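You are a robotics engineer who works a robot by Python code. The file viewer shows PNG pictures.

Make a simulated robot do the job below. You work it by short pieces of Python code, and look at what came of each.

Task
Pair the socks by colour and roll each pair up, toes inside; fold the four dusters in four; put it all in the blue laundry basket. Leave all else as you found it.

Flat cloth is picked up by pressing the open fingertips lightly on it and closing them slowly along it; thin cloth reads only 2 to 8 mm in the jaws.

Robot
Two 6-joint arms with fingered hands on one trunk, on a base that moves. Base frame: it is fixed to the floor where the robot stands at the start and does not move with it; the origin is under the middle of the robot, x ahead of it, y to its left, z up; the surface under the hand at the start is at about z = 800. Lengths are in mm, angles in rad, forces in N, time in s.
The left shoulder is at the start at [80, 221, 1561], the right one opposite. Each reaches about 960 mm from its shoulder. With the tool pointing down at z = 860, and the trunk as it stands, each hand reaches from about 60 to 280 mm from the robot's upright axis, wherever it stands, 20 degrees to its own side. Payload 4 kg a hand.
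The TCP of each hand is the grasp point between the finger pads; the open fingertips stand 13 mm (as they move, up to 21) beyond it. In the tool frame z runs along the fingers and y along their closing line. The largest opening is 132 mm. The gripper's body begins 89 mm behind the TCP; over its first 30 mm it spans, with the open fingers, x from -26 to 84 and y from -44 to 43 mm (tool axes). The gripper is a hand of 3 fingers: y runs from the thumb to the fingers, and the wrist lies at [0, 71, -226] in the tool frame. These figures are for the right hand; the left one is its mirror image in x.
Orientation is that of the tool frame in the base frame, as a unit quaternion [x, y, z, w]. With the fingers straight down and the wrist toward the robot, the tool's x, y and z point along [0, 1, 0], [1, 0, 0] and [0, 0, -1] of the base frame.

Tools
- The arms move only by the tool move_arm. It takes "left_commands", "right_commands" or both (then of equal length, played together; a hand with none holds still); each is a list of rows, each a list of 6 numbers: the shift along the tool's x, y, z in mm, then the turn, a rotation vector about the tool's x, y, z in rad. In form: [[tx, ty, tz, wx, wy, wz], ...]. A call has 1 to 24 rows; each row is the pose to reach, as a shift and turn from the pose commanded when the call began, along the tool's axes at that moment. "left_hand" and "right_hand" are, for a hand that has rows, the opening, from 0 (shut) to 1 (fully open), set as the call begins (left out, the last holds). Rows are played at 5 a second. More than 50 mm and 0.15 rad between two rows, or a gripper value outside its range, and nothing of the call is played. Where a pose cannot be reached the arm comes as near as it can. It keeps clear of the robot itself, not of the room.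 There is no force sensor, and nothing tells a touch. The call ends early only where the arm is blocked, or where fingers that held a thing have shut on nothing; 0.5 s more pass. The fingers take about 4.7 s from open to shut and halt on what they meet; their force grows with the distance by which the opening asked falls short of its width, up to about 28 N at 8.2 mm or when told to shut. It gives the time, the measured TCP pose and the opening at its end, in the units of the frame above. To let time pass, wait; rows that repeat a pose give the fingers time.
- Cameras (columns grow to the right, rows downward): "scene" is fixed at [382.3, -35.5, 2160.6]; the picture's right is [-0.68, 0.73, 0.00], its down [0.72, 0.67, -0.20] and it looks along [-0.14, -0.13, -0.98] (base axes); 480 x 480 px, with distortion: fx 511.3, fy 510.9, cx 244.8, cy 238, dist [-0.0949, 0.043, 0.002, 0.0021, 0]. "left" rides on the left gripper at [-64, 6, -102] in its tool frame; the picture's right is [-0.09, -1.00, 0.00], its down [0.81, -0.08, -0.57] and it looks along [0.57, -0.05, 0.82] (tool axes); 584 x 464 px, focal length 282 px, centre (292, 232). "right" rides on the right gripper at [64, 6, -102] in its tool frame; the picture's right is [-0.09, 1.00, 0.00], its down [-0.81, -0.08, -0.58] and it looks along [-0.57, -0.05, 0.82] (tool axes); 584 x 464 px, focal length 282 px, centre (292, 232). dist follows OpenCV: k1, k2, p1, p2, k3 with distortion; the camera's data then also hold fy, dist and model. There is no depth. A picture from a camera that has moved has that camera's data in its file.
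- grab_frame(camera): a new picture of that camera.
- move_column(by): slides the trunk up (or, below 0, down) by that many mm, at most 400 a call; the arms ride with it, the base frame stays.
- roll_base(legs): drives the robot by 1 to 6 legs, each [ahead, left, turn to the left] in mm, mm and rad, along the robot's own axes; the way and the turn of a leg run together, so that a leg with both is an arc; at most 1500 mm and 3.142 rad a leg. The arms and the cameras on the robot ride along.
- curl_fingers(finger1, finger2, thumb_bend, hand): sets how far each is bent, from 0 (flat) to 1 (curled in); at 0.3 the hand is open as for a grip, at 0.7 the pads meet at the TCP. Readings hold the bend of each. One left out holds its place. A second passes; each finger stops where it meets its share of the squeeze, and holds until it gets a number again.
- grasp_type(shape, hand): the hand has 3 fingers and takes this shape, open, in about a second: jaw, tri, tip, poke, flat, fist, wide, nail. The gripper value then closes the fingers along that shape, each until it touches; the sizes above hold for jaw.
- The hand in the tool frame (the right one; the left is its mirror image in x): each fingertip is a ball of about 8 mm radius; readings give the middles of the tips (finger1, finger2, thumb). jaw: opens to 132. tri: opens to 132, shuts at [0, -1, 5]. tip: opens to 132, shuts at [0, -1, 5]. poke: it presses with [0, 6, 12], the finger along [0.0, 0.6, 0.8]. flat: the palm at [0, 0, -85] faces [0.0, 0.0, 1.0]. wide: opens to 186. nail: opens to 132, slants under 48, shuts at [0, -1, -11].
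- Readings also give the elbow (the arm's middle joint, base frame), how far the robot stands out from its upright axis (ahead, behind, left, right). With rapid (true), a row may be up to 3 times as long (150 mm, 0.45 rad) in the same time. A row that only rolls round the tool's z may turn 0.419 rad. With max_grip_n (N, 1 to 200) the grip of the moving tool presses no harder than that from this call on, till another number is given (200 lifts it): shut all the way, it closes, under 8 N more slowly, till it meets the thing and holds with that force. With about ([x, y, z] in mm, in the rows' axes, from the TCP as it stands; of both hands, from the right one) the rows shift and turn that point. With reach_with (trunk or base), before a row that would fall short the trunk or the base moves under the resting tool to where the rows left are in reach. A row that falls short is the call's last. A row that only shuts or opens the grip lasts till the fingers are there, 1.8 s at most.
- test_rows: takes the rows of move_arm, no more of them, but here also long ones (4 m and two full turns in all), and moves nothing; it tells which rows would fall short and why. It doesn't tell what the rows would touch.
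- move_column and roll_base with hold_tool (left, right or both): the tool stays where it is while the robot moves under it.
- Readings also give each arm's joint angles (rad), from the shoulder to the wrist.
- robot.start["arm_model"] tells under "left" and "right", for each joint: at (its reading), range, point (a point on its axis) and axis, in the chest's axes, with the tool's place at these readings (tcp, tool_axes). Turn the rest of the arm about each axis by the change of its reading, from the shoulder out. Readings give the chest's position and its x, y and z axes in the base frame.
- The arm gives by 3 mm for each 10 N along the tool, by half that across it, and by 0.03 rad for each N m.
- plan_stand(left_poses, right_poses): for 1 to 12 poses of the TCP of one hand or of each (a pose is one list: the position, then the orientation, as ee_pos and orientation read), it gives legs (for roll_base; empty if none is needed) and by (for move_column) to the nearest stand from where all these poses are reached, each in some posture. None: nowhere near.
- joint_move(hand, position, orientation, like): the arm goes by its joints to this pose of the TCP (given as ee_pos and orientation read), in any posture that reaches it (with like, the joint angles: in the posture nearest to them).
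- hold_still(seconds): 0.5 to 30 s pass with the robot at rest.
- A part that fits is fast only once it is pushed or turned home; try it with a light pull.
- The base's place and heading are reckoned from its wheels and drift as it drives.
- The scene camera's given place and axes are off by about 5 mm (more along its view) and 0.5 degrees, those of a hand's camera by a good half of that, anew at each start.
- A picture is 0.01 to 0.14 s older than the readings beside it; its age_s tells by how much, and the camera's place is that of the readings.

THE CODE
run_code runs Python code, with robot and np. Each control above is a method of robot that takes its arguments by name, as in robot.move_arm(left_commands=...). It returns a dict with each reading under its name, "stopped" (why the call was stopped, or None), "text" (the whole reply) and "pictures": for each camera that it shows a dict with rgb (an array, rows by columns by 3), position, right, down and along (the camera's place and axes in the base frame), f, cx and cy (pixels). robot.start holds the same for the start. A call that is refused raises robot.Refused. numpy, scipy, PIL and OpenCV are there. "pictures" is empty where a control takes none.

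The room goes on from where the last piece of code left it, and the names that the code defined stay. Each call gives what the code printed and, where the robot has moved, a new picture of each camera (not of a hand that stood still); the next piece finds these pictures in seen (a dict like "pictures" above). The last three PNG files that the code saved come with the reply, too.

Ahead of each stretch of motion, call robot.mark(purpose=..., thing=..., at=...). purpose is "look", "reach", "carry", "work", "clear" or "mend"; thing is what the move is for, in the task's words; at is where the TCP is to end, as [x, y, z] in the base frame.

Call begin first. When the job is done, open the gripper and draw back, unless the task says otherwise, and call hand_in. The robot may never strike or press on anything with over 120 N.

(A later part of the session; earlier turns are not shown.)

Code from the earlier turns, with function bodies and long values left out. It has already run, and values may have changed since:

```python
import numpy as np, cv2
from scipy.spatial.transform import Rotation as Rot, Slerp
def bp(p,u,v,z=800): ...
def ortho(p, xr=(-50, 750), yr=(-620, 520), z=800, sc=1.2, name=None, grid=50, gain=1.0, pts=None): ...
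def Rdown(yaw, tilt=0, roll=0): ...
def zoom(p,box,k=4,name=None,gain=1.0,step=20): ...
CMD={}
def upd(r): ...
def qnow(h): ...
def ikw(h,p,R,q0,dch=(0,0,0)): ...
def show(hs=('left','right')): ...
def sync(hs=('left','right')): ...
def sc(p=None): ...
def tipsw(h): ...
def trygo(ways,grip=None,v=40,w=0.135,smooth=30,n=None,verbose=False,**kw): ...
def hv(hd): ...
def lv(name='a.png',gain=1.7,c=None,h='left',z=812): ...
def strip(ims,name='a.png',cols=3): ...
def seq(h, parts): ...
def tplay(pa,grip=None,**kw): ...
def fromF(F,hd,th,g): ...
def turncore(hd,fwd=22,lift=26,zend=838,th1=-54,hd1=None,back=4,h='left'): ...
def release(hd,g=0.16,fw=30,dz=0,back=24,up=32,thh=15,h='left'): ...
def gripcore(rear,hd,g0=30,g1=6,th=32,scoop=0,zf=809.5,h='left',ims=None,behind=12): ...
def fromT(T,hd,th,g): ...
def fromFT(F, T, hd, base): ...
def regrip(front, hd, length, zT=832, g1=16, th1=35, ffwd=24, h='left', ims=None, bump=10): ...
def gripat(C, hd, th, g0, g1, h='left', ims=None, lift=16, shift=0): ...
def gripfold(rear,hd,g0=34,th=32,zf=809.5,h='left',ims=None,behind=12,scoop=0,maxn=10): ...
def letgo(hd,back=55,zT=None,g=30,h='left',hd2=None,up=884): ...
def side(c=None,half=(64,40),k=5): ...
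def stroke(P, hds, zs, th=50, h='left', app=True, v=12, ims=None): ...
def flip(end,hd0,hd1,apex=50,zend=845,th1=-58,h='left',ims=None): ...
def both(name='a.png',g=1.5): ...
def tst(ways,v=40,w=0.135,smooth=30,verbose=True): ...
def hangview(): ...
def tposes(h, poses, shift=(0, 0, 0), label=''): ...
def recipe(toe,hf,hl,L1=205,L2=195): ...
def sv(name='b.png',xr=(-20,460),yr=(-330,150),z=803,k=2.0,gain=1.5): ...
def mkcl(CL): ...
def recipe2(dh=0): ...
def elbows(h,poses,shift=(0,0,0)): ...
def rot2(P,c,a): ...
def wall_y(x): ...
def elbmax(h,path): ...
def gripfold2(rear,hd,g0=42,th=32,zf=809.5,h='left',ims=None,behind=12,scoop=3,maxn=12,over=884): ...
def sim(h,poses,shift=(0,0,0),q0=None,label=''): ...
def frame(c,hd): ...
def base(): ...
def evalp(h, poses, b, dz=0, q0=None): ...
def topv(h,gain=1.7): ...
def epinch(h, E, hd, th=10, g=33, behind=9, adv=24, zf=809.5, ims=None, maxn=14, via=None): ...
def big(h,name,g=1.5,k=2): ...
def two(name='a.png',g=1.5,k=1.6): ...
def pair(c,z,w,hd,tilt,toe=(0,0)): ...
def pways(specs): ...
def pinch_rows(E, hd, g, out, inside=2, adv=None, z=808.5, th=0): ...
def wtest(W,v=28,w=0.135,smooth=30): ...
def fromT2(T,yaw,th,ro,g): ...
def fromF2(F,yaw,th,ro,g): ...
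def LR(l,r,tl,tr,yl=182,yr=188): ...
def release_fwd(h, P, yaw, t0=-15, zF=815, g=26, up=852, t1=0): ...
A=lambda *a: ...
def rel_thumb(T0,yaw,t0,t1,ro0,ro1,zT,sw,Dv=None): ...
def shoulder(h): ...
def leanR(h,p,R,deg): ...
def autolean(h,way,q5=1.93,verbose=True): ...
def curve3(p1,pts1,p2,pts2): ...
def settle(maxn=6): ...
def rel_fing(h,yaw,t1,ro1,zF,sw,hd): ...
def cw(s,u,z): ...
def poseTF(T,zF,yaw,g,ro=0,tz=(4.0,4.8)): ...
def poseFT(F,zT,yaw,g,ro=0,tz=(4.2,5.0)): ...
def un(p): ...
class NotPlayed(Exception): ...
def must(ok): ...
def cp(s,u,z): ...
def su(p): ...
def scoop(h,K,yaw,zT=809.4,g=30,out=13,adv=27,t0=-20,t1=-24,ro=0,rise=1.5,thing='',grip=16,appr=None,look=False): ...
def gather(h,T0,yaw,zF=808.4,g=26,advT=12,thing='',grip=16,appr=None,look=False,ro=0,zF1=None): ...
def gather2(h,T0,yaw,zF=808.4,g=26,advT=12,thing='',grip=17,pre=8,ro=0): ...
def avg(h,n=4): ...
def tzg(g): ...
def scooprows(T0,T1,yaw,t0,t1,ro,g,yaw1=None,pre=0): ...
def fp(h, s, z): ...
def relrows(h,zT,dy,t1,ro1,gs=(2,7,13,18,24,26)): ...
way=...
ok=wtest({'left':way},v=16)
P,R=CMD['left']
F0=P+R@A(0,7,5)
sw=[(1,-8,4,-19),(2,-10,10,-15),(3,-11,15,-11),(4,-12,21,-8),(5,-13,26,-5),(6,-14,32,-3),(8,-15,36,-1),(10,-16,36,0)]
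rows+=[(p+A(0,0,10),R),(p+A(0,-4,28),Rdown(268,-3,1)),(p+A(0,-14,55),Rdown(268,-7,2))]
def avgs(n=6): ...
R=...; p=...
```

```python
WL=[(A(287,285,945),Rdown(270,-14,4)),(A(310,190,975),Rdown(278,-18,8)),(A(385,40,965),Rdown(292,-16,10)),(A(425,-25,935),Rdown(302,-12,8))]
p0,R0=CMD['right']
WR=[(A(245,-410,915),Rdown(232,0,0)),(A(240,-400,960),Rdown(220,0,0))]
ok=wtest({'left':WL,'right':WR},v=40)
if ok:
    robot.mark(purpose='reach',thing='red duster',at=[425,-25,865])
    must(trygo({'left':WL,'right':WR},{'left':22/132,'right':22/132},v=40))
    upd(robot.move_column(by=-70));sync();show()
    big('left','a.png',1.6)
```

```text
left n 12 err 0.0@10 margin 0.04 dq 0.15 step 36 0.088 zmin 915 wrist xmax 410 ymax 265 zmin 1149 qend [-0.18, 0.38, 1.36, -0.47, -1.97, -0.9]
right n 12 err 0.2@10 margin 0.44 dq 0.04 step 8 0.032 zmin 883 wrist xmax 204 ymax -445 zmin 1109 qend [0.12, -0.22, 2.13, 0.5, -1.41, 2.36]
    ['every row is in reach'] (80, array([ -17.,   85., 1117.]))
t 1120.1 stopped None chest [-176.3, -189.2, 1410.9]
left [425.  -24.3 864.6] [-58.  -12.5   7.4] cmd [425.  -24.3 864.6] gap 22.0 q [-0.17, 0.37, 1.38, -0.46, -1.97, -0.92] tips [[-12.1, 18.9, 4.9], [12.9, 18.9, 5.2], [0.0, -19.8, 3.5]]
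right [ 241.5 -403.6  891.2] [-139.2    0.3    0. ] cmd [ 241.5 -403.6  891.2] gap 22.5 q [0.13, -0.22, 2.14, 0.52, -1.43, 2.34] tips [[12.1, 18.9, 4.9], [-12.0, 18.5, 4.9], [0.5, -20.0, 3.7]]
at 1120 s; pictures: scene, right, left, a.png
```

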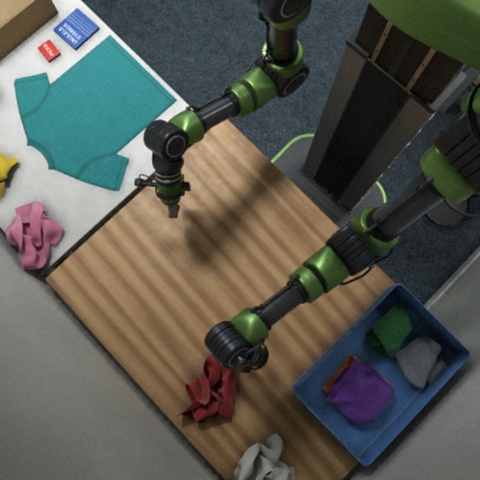

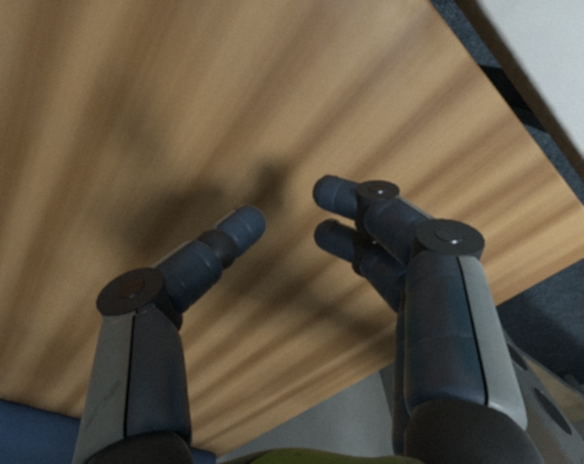

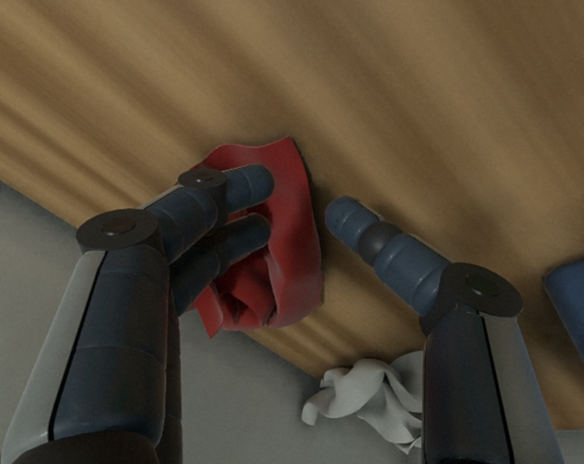

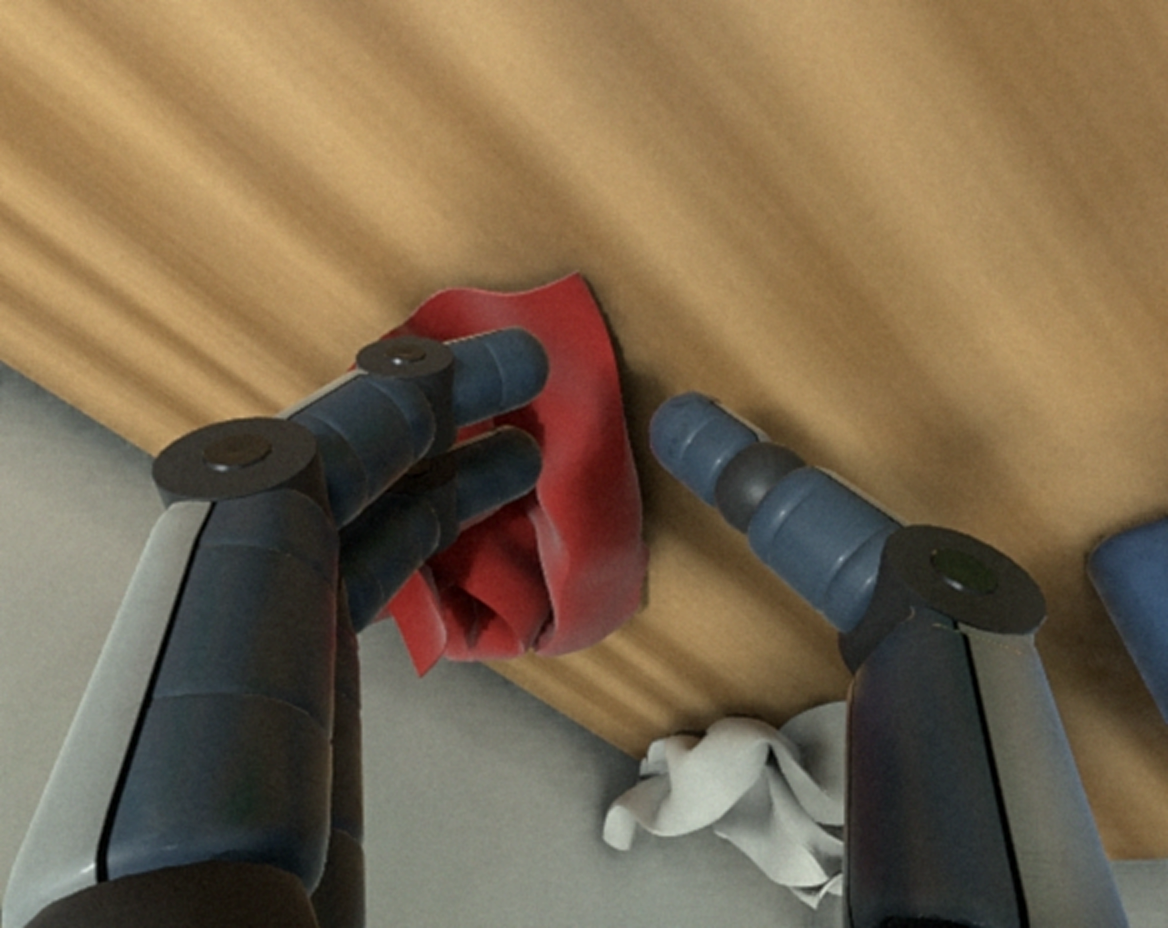

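```python
pl=avg('left')
a=zoom(pl,(180,120,350,345),5,gain=2.6,step=20)
b=ortho(pl,xr=(400,560),yr=(-100,60),z=803,sc=6,grid=20,gain=2.4).astype(np.uint8)
strip([a,b],'q.png',2)
ps=avgs()
for uv in [(289,136.5),(304,162),(313,205),(260,146),(222,144)]: print(uv,np.round(bp(pl,*uv,803),1),np.round(bp(pl,*uv,812),1))
```

```text
(289, 136.5) [426.8 -42.4 803. ] [422.4 -43.  812. ]
(304, 162) [433.1 -26.  803. ] [428.4 -27.6 812. ]
(313, 205) [453.3  -1.7 803. ] [447.4  -4.7 812. ]
(260, 146) [443.9 -52.2 803. ] [438.5 -52.2 812. ]
(222, 144) [460.  -71.2 803. ] [453.7 -70.1 812. ]
at 1120 s; pictures: q.png
```

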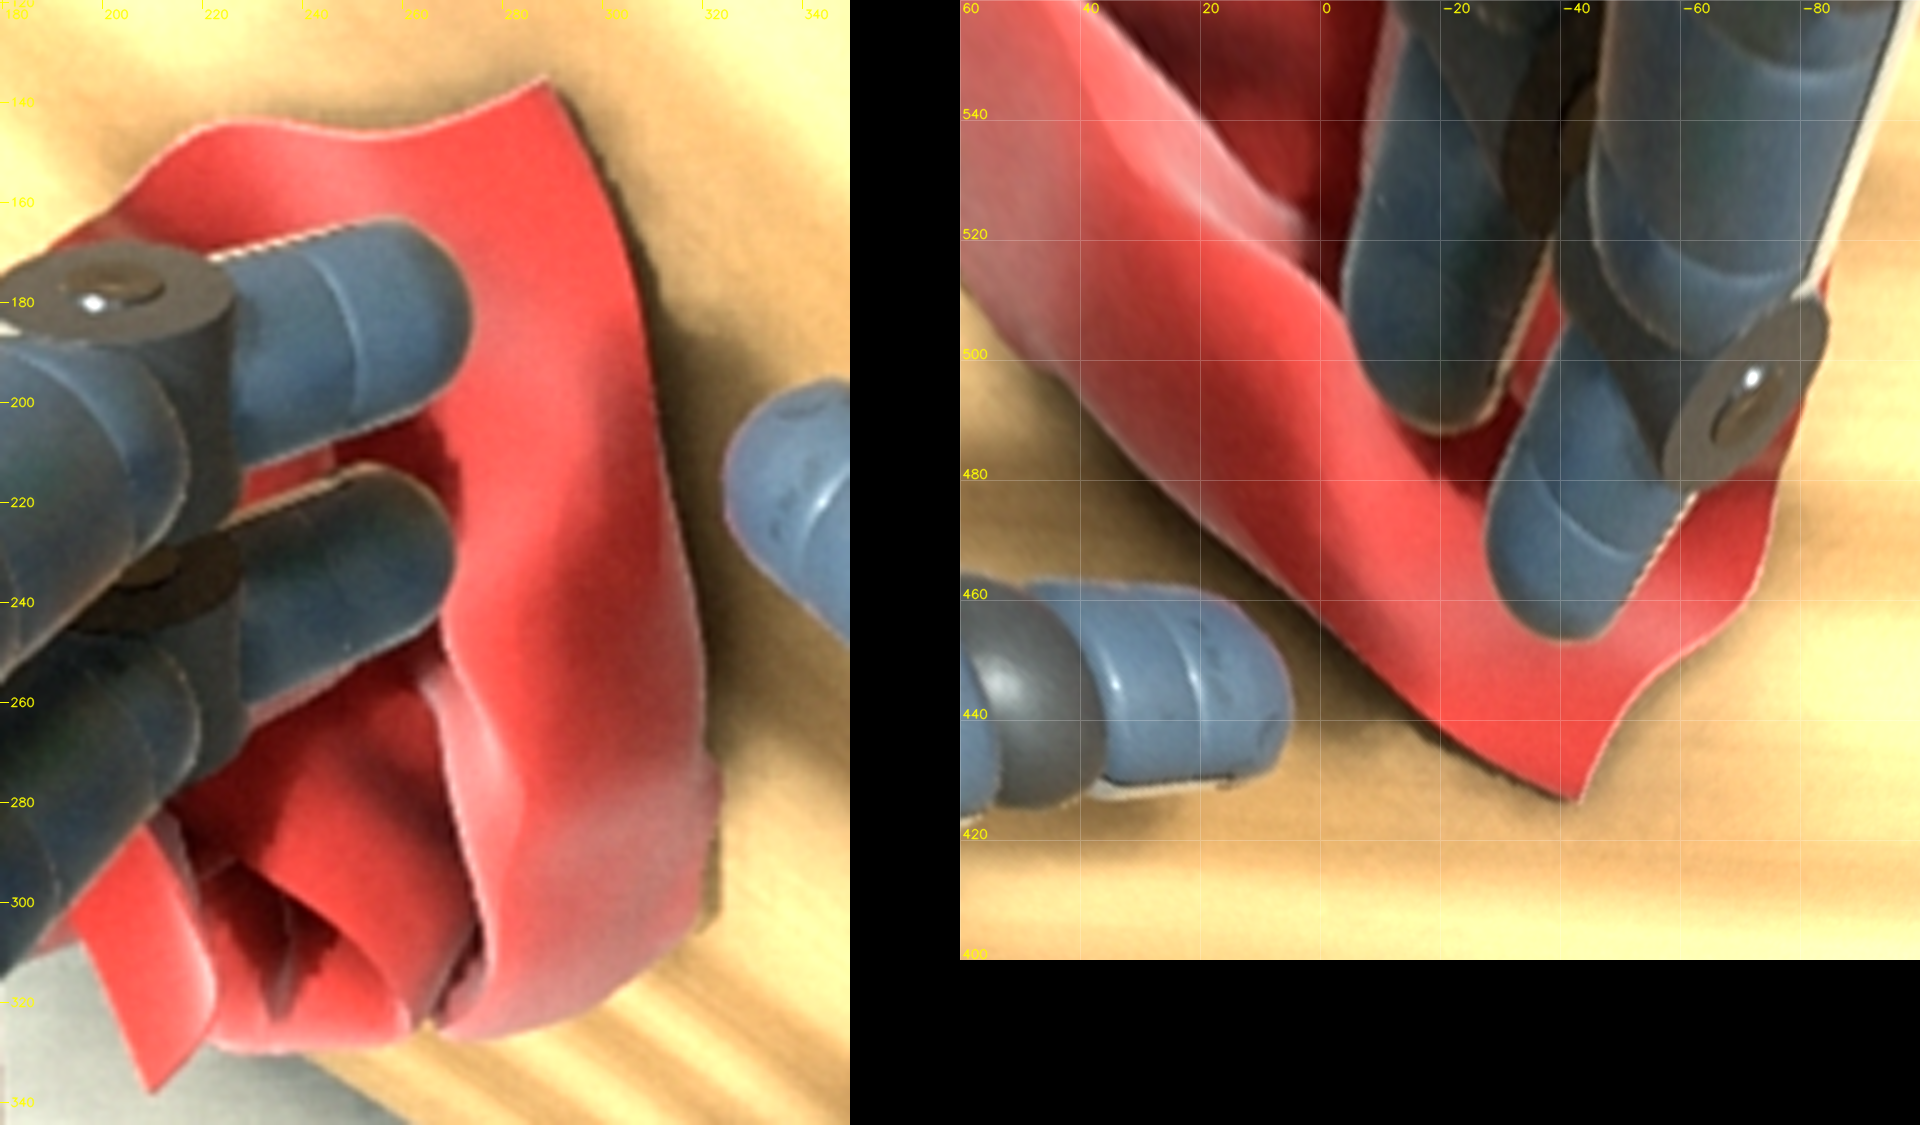

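```python
T0=A(433.5,-15.5,808.6);yw=314
P,R=poseTF(T0,810.2,yw,22,0,(3.5,5.0))
way=[(A(437,-24,845),Rdown(309,-8,4)),(P+A(0,0,10),R),(P,R)]
ok=wtest({'left':way},v=16,smooth=10)
if ok:
    robot.mark(purpose='reach',thing='red duster',at=P.tolist())
    must(trygo({'left':way},v=14,smooth=10))
    show(('left',));print(np.round(tipsw('left'),1));lv('a.png',2.4,z=803)
```

```text
left n 5 err 0.2@4 margin 0.02 dq 0.17 step 14 0.090 zmin 814 wrist xmax 483 ymax -60 zmin 1044 qend [-0.17, 0.66, 0.74, -0.37, -1.9, -0.66]
    ['every row is in reach'] (339, array([  86.,    0., 1084.]))
t 1121.8 stopped None chest [-177.3, -189.2, 1411.0]
left [447.2 -28.9 815.4] [-45.8  -4.3  -0. ] cmd [447.2 -29.6 813.7] gap 22.5 q [-0.16, 0.65, 0.77, -0.38, -1.92, -0.67] tips [[-12.1, 18.9, 4.9], [12.9, 18.9, 5.2], [0.2, -18.8, 4.4]]
[[451.9 -51.1 811.9]
 [469.9 -33.7 811.6]
 [434.5 -15.6 809.6]]
at 1122 s; pictures: scene, left, a.png
```

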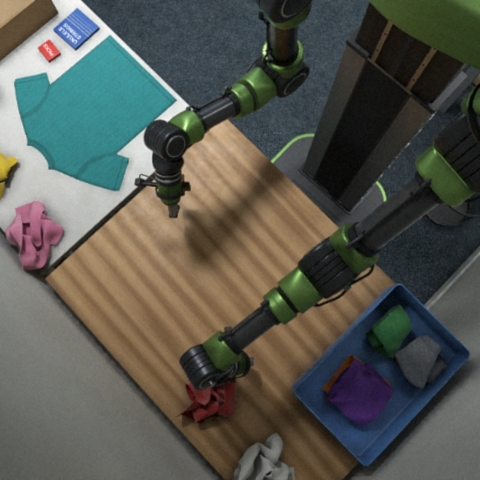

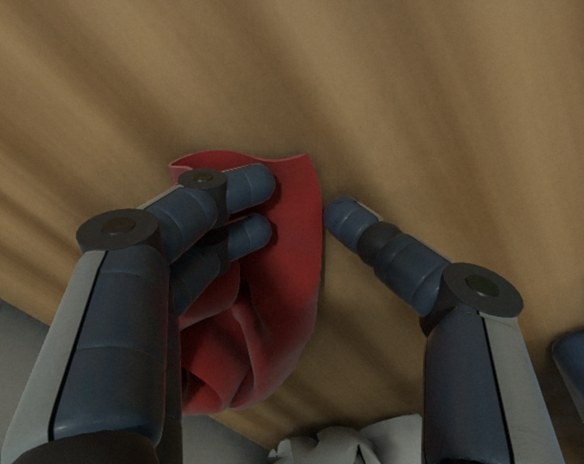

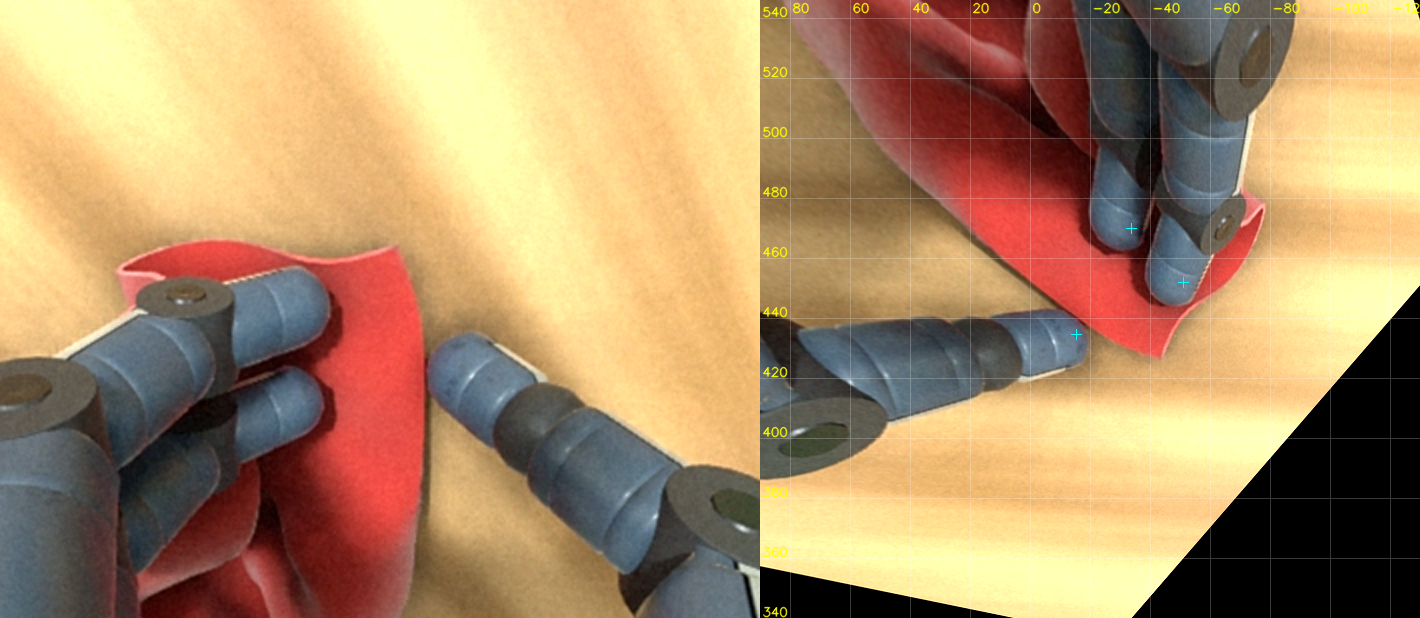

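```python
def pinchrows(T0,yaw,zT,zF,g,adv,ro=0,zF1=None,zT1=None):
    n=int(np.ceil(g/5.6));Y=hv(yaw);rows=[];zF1=zF if zF1 is None else zF1;zT1=zT if zT1 is None else zT1
    for i in range(n+2):
        gg=max(-2,g-5.6*(i+1));k=min(1,(i+1)/n)
        T=np.r_[(np.array(T0)+Y*adv*k)[:2],zT+(zT1-zT)*k*k]
        rows.append(poseTF(T,zF+(zF1-zF)*k*k,yaw,gg,ro,(4.2,5.1)))
    return rows
rows=pinchrows(T0,yw,807.4,808.6,22.5,10,zT1=807.8,zF1=808.8)
robot.mark(purpose='work',thing='red duster',at=rows[-1][0].tolist())
must(tplay({'left':rows},{'left':0},max_grip_n=18))
show(('left',));print(np.round(tipsw('left'),1))
i0=zoom(avg('left'),(200,110,400,330),4,gain=2.8,step=20)
p0,R0=CMD['left']
must(trygo({'left':[(p0+A(-3,-2,12),Rdown(312,-6,3)),(p0+A(-10,-6,30),Rdown(308,-8,6))]},v=12,smooth=8))
show(('left',))
i1=zoom(avg('left'),(200,110,400,330),4,gain=2.8,step=20)
strip([i0,i1],'r.png',2)
```

```text
t 1123.7 stopped None chest [-177.1, -189.6, 1410.9]
left [447.1 -27.7 815.6] [-46.   -7.3   0.5] cmd [445.6 -28.  813. ] gap 0.0 q [-0.15, 0.6, 0.87, -0.36, -1.92, -0.69] tips [[-12.1, -0.9, 3.9], [12.2, 4.7, 5.7], [0.3, -6.1, 4.9]]
[[438.2 -35.8 811.5]
 [459.6 -23.1 810.7]
 [443.6 -23.6 810. ]]
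t 1124.9 stopped None chest [-176.3, -189.3, 1410.9]
left [435.9 -33.2 842.1] [-52.   -7.6   6.1] cmd [435.6 -34.  843. ] gap 0.0 q [-0.2, 0.48, 1.15, -0.46, -1.98, -0.77] tips [[-12.5, -1.7, 6.0], [12.2, 4.7, 5.7], [-0.1, -5.0, 3.8]]
at 1125 s; pictures: scene, left, r.png
```

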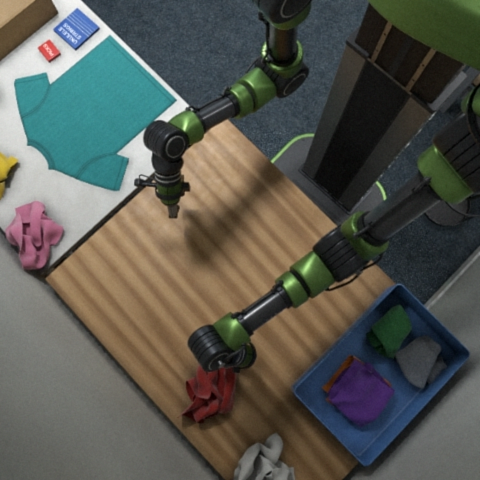

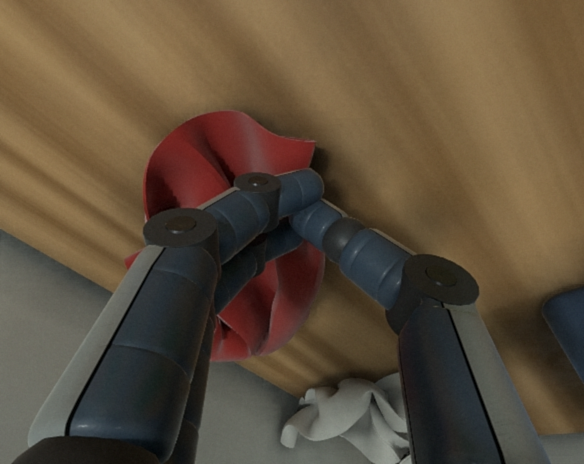

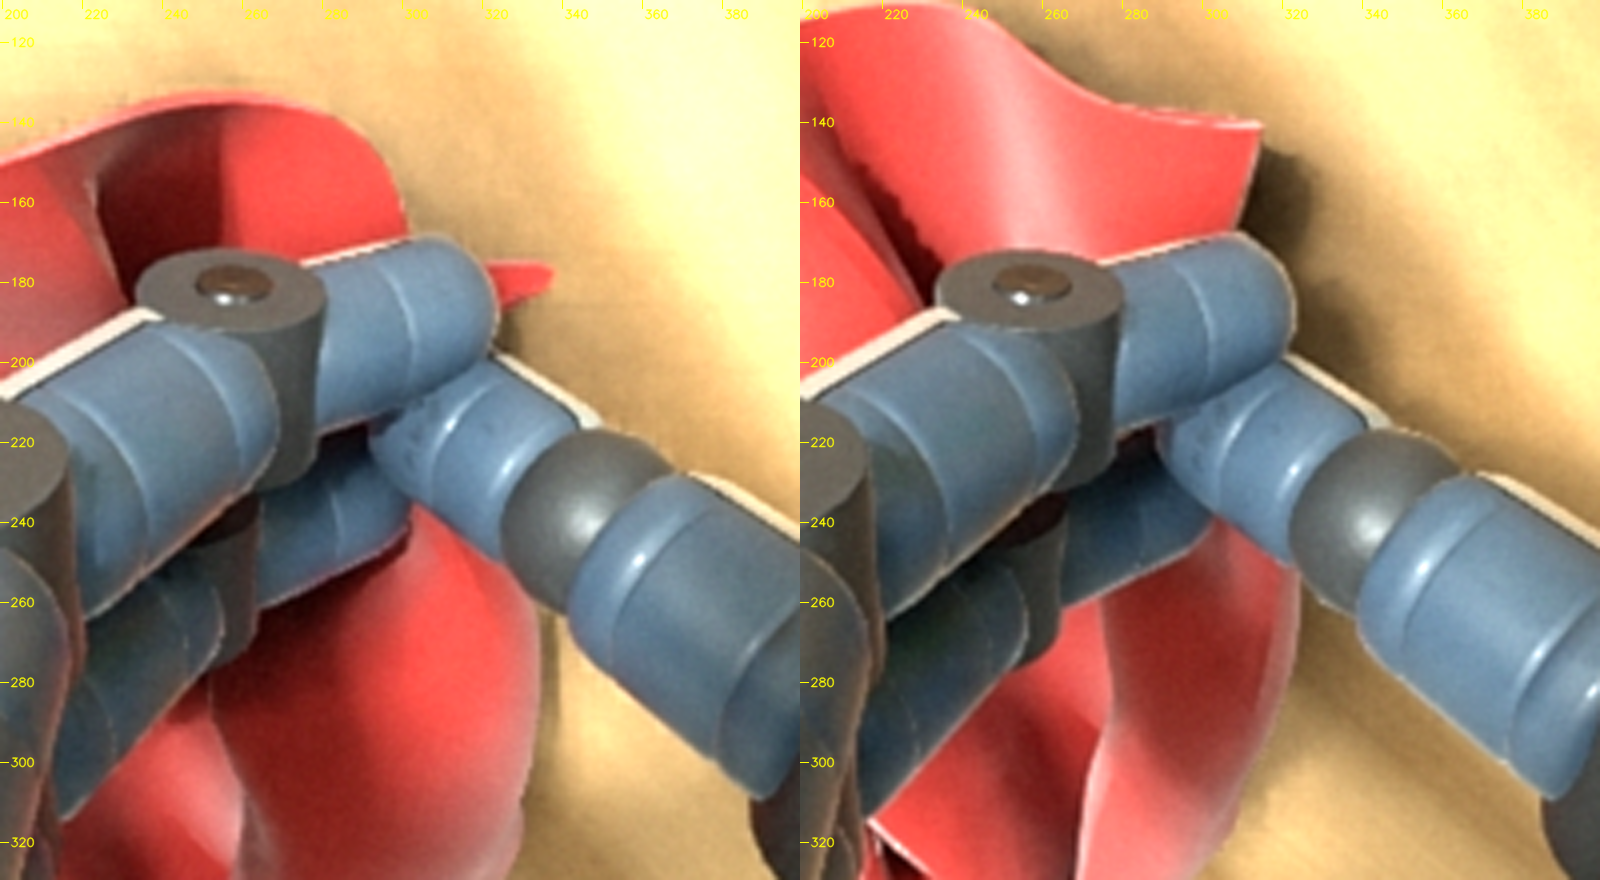

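```python
pl0=avg('left')
p0,R0=CMD['left']
robot.mark(purpose='mend',thing='red duster',at=[428,-22,838])
must(trygo({'left':[(A(426,-20,840),Rdown(312,-12,4))]},{'left':28/132},n=5))
pl=avg('left')
a=zoom(pl,(170,100,370,345),4,gain=2.6,step=20)
b=ortho(pl,xr=(390,550),yr=(-100,60),z=803,sc=6,grid=20,gain=2.4,pts=tipsw('left')).astype(np.uint8)
strip([a,b],'q.png',2);show(('left',))
```

```text
t 1126.9 stopped None chest [-176.5, -189.1, 1410.9]
left [425.8 -20.  839. ] [-48.  -11.7   4.2] cmd [426. -20. 840.] gap 28.2 q [-0.14, 0.42, 1.24, -0.39, -1.98, -0.75] tips [[-12.5, 21.5, 5.4], [12.4, 22.3, 4.9], [0.1, -23.2, 3.4]]
at 1127 s; pictures: scene, left, q.png
```

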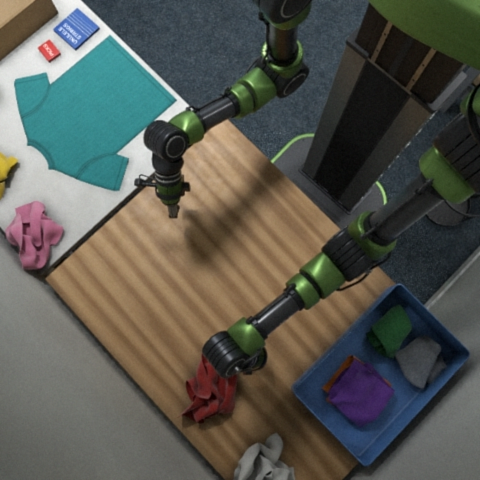

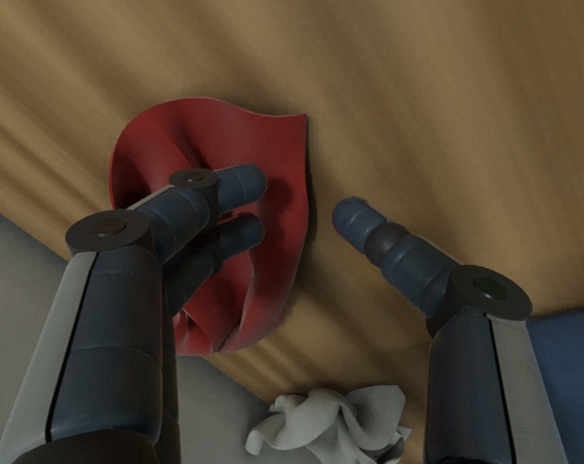

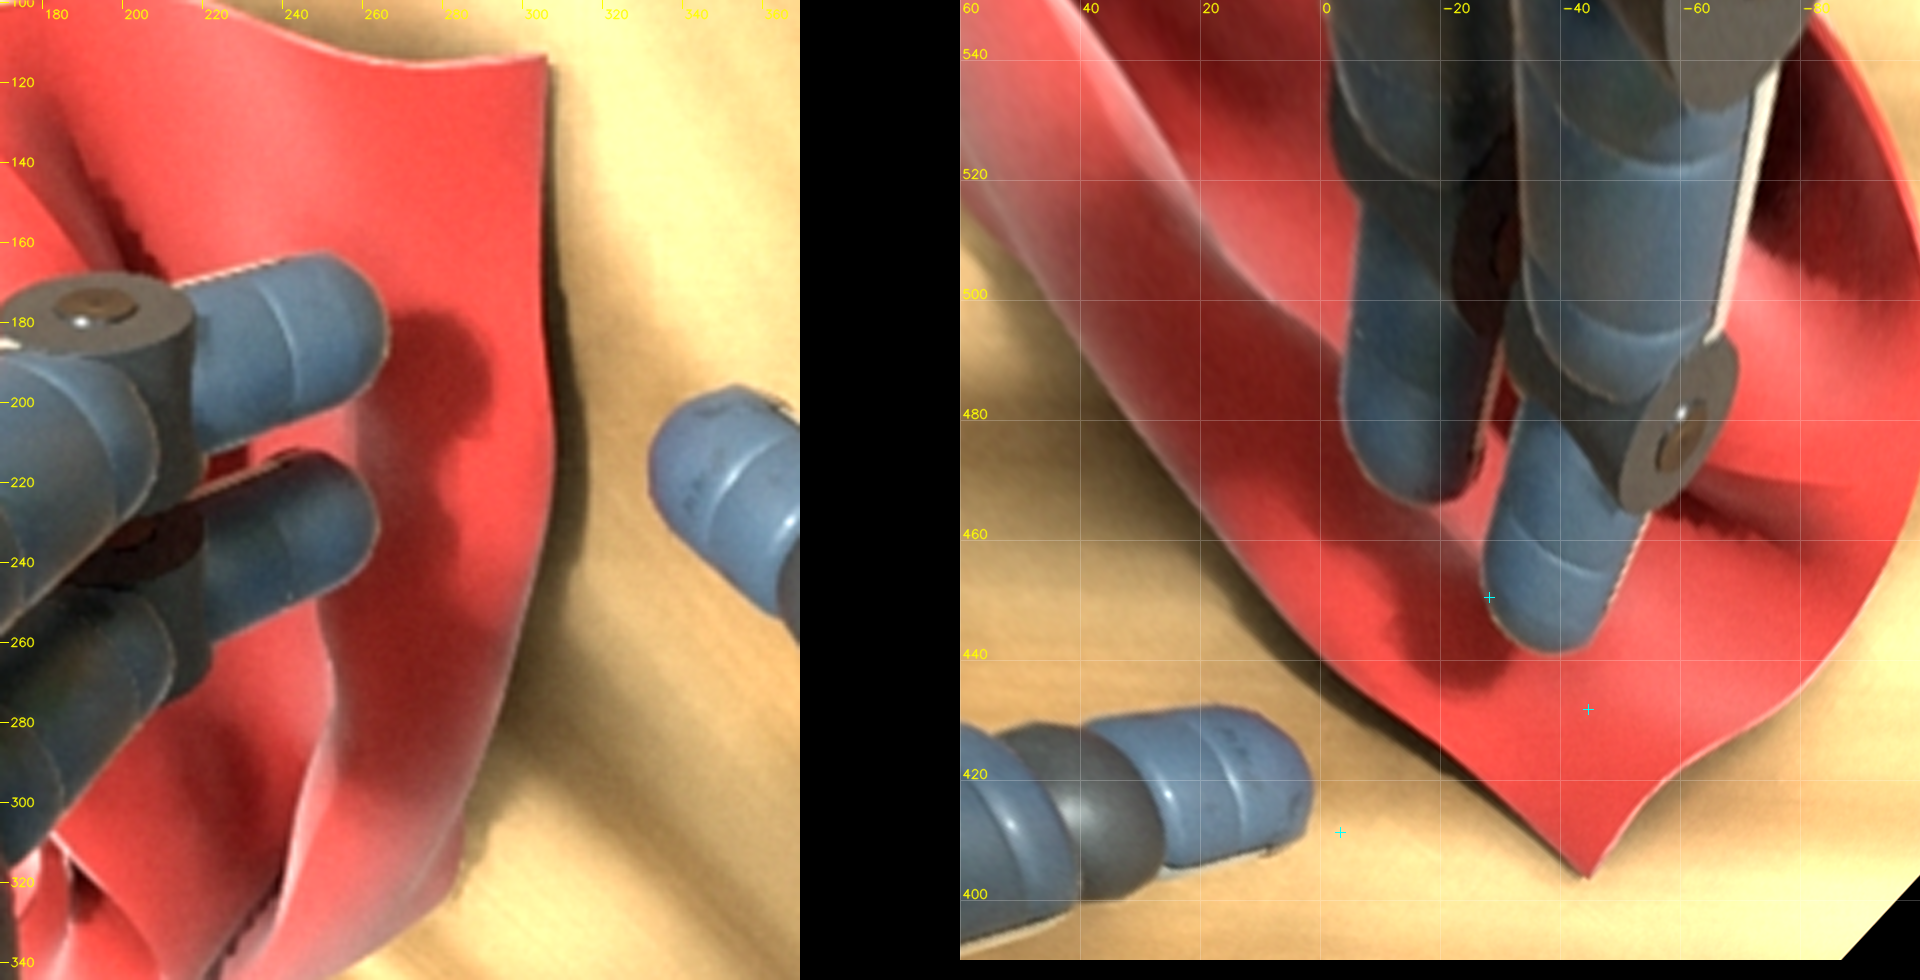

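```python
yw=221;g=21
Fc=A(424,-59.5,809.2);T0=Fc-hv(yw)*(g+17)
P,R=poseTF(T0,809.2,yw,g,0,(3.8,5.1))
way=[(A(430,-32,852),Rdown(275,-8,2)),(P+A(0,0,30),Rdown(235,-3,0)),(P+A(0,0,14),R)]
robot.mark(purpose='reach',thing='red duster',at=P.tolist())
must(trygo({'left':way},{'left':g/132},v=20,smooth=14))
show(('left',));print(np.round(tipsw('left'),1));lv('a.png',2.4,z=803);
```

```text
t 1130.5 stopped None chest [-176.6, -189.4, 1410.9]
left [438.1 -47.  826.7] [-138.8   -1.7   -0.2] cmd [438.1 -47.3 827.7] gap 20.2 q [-0.24, 0.33, 1.31, -0.56, -1.27, -2.11] tips [[-12.4, 17.9, 5.2], [11.9, 18.0, 4.1], [0.5, -18.5, 4.4]]
[[416.3 -49.6 822.1]
 [432.3 -67.9 823.1]
 [452.2 -35.3 821.7]]
at 1130 s; pictures: scene, left, a.png
```

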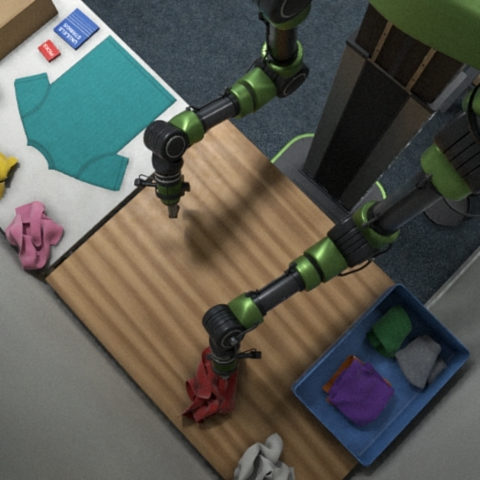

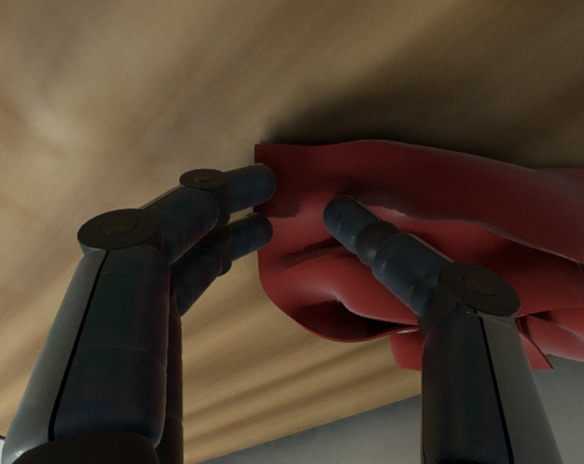

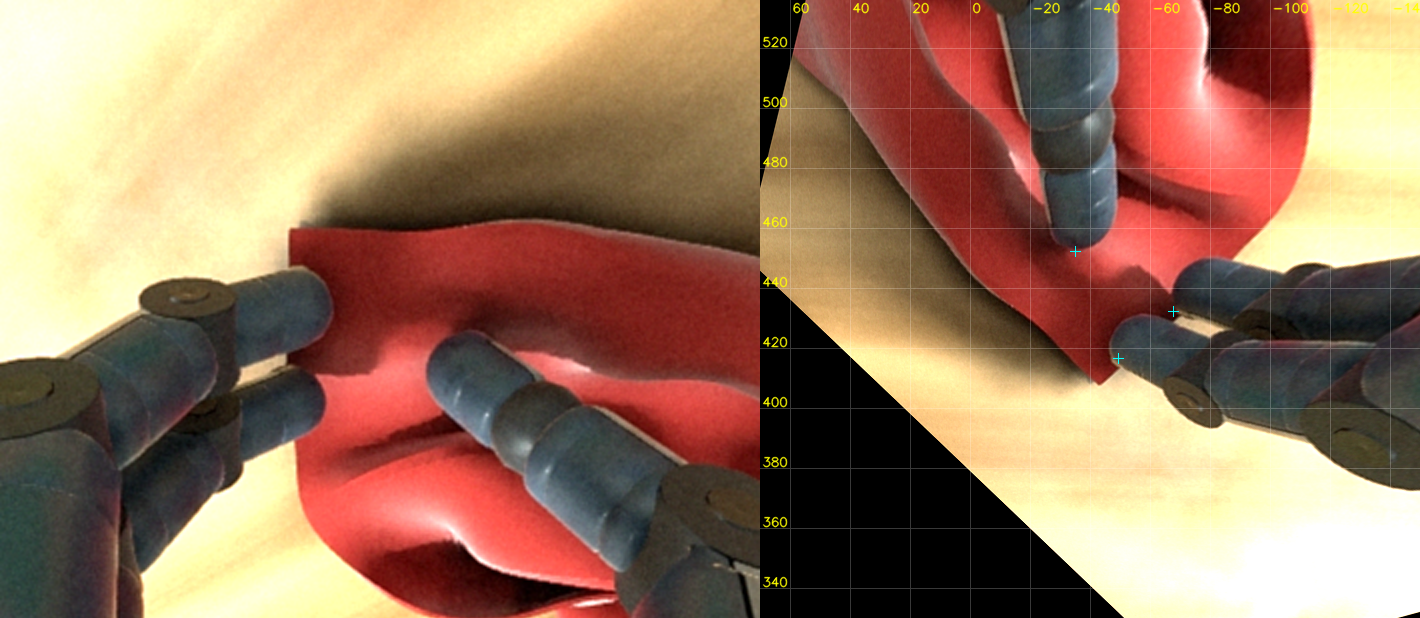

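```python
T0=T0+hv(41)*4.5+hv(311)*2;T0[2]=809.0
P,R=poseTF(T0,809.0,yw,g,0,(4.2,4.8))
robot.mark(purpose='reach',thing='red duster',at=P.tolist())
must(tplay({'left':[(P+A(0,0,6),R),(P,R)]}))
print(np.round(tipsw('left'),1));i0=zoom(avg('left'),(200,110,400,330),3,gain=2.8,step=20)
rows=pinchrows(T0,yw,809.0,809.0,g,11.5)
robot.mark(purpose='work',thing='red duster',at=rows[-1][0].tolist())
must(tplay({'left':rows},{'left':0},max_grip_n=18))
print(np.round(tipsw('left'),1));i1=zoom(avg('left'),(200,110,400,330),3,gain=2.8,step=20)
p0,R0=CMD['left']
robot.mark(purpose='carry',thing='red duster',at=(p0+A(-12,-8,45)).tolist())
must(trygo({'left':[(p0+A(-2,-1,16),R0),(p0+A(-12,-8,45),Rdown(220,-2,0))]},v=14,smooth=8))
show(('left',))
i2=zoom(avg('left'),(200,110,400,330),3,gain=2.8,step=20)
strip([i0,i1,i2],'r.png',3)
```

```text
[[421.3 -48.1 810.5]
 [437.2 -66.5 811.4]
 [457.2 -33.9 810.8]]
[[431.7 -41.4 811.7]
 [450.6 -56.4 809.8]
 [452.6 -39.4 811.6]]
t 1134.9 stopped None chest [-176.6, -189.3, 1410.9]
left [431.  -53.5 857.6] [-1.399e+02 -1.900e+00 -1.000e-01] cmd [430.9 -53.7 858.7] gap 0.0 q [-0.25, 0.31, 1.43, -0.55, -1.35, -2.17] tips [[-12.7, 5.5, 5.0], [11.9, -3.3, 2.5], [0.3, -8.5, 2.1]]
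at 1135 s; pictures: scene, left, r.png
```

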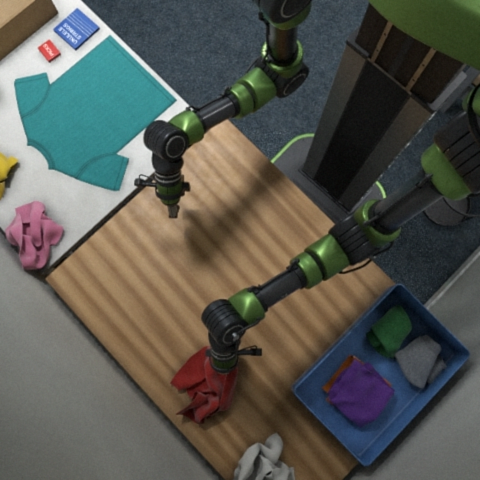

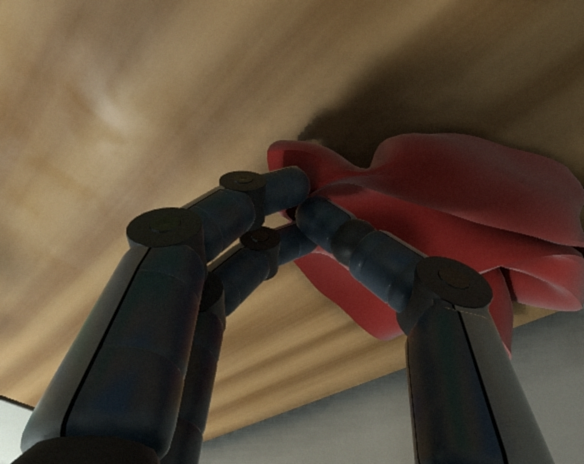

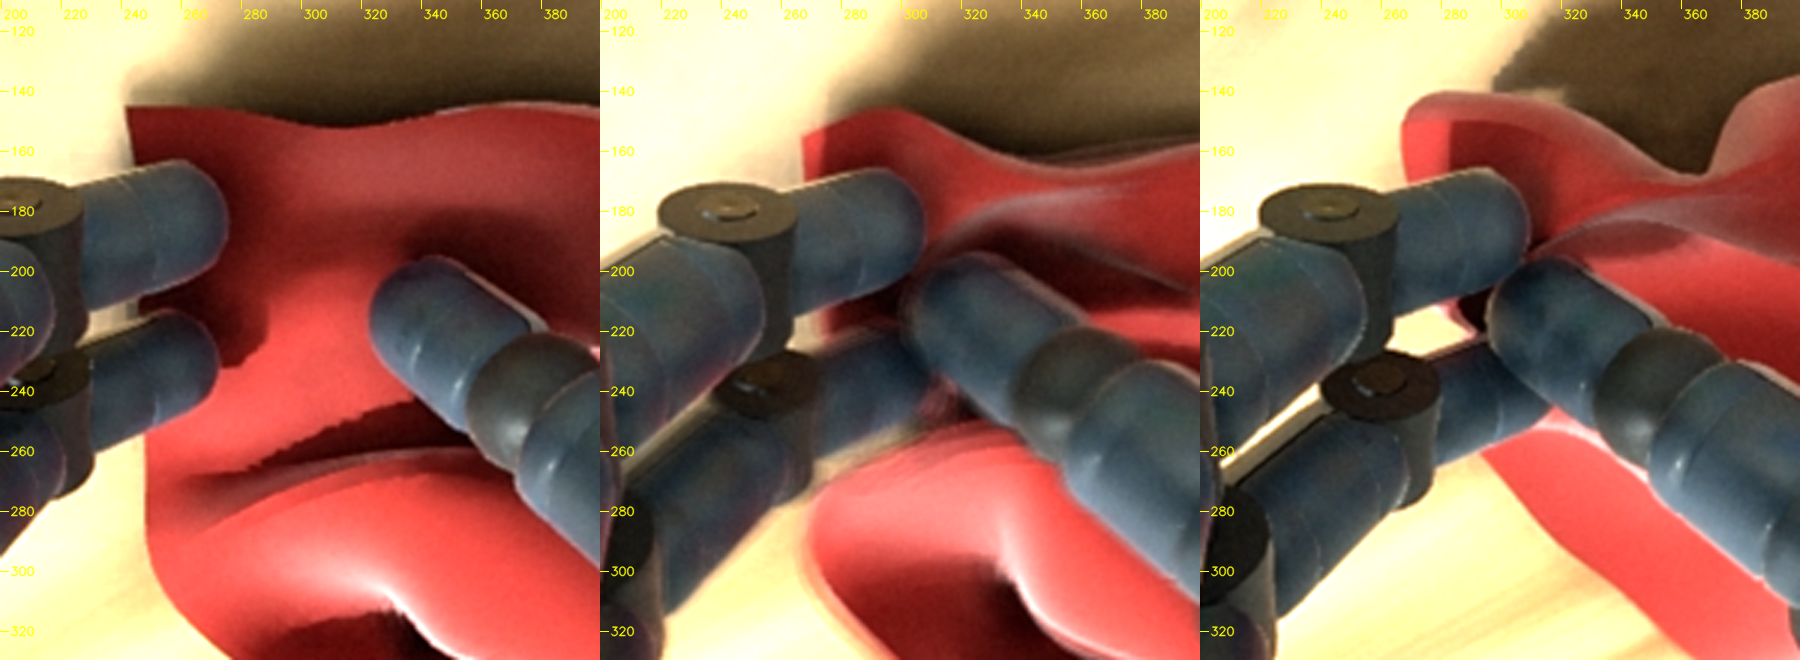

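```python
robot.mark(purpose='carry',thing='red duster',at=[305,-235,1120])
upd(robot.move_column(by=70));sync()
way=[(A(400,-85,1010),Rdown(215,-10,0)),(A(350,-150,1085),Rdown(208,-18,0)),(A(305,-235,1120),Rdown(200,-22,0))]
way=autolean('left',way)
ok=wtest({'left':way},v=30)
if ok:
    must(trygo({'left':way},v=30));settle();show()
    two('g.png',1.8,1.5);sv('b.png',xr=(120,560),yr=(-440,60),k=2,gain=1.6)
```

```text
left leans [0, 0, 12] [[-145.0, -10.0, 0.0], [-152.0, -18.0, 0.0], [-163.1, -14.6, 10.0]]
left n 12 err 0.2@11 margin 0.09 dq 0.08 step 28 0.062 zmin 942 wrist xmax 381 ymax -96 zmin 1171 qend [-0.55, 0.37, 1.95, -0.25, -1.91, -2.35]
    ['every row is in reach'] (347, array([  51.,   -7., 1138.]))
settle 5 2318
t 1139.9 stopped None chest [-176.9, -190.0, 1481.4]
left [ 304.5 -235.1 1120.4] [-162.9  -14.4    9.7] cmd [ 305. -235. 1120.] gap 0.0 q [-0.55, 0.37, 1.97, -0.26, -1.92, -2.35] tips [[-12.7, 5.5, 5.0], [11.9, -3.3, 2.5], [0.3, -8.5, 2.1]]
right [ 241.3 -404.2  960.2] [-1.392e+02  3.000e-01 -1.000e-01] cmd [ 241.2 -403.8  959.5] gap 22.5 q [0.14, -0.22, 2.14, 0.52, -1.42, 2.34] tips [[12.1, 18.9, 4.9], [-12.0, 18.5, 4.9], [0.5, -20.0, 3.7]]
at 1144 s; pictures: scene, right, left, g.png, b.png
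```

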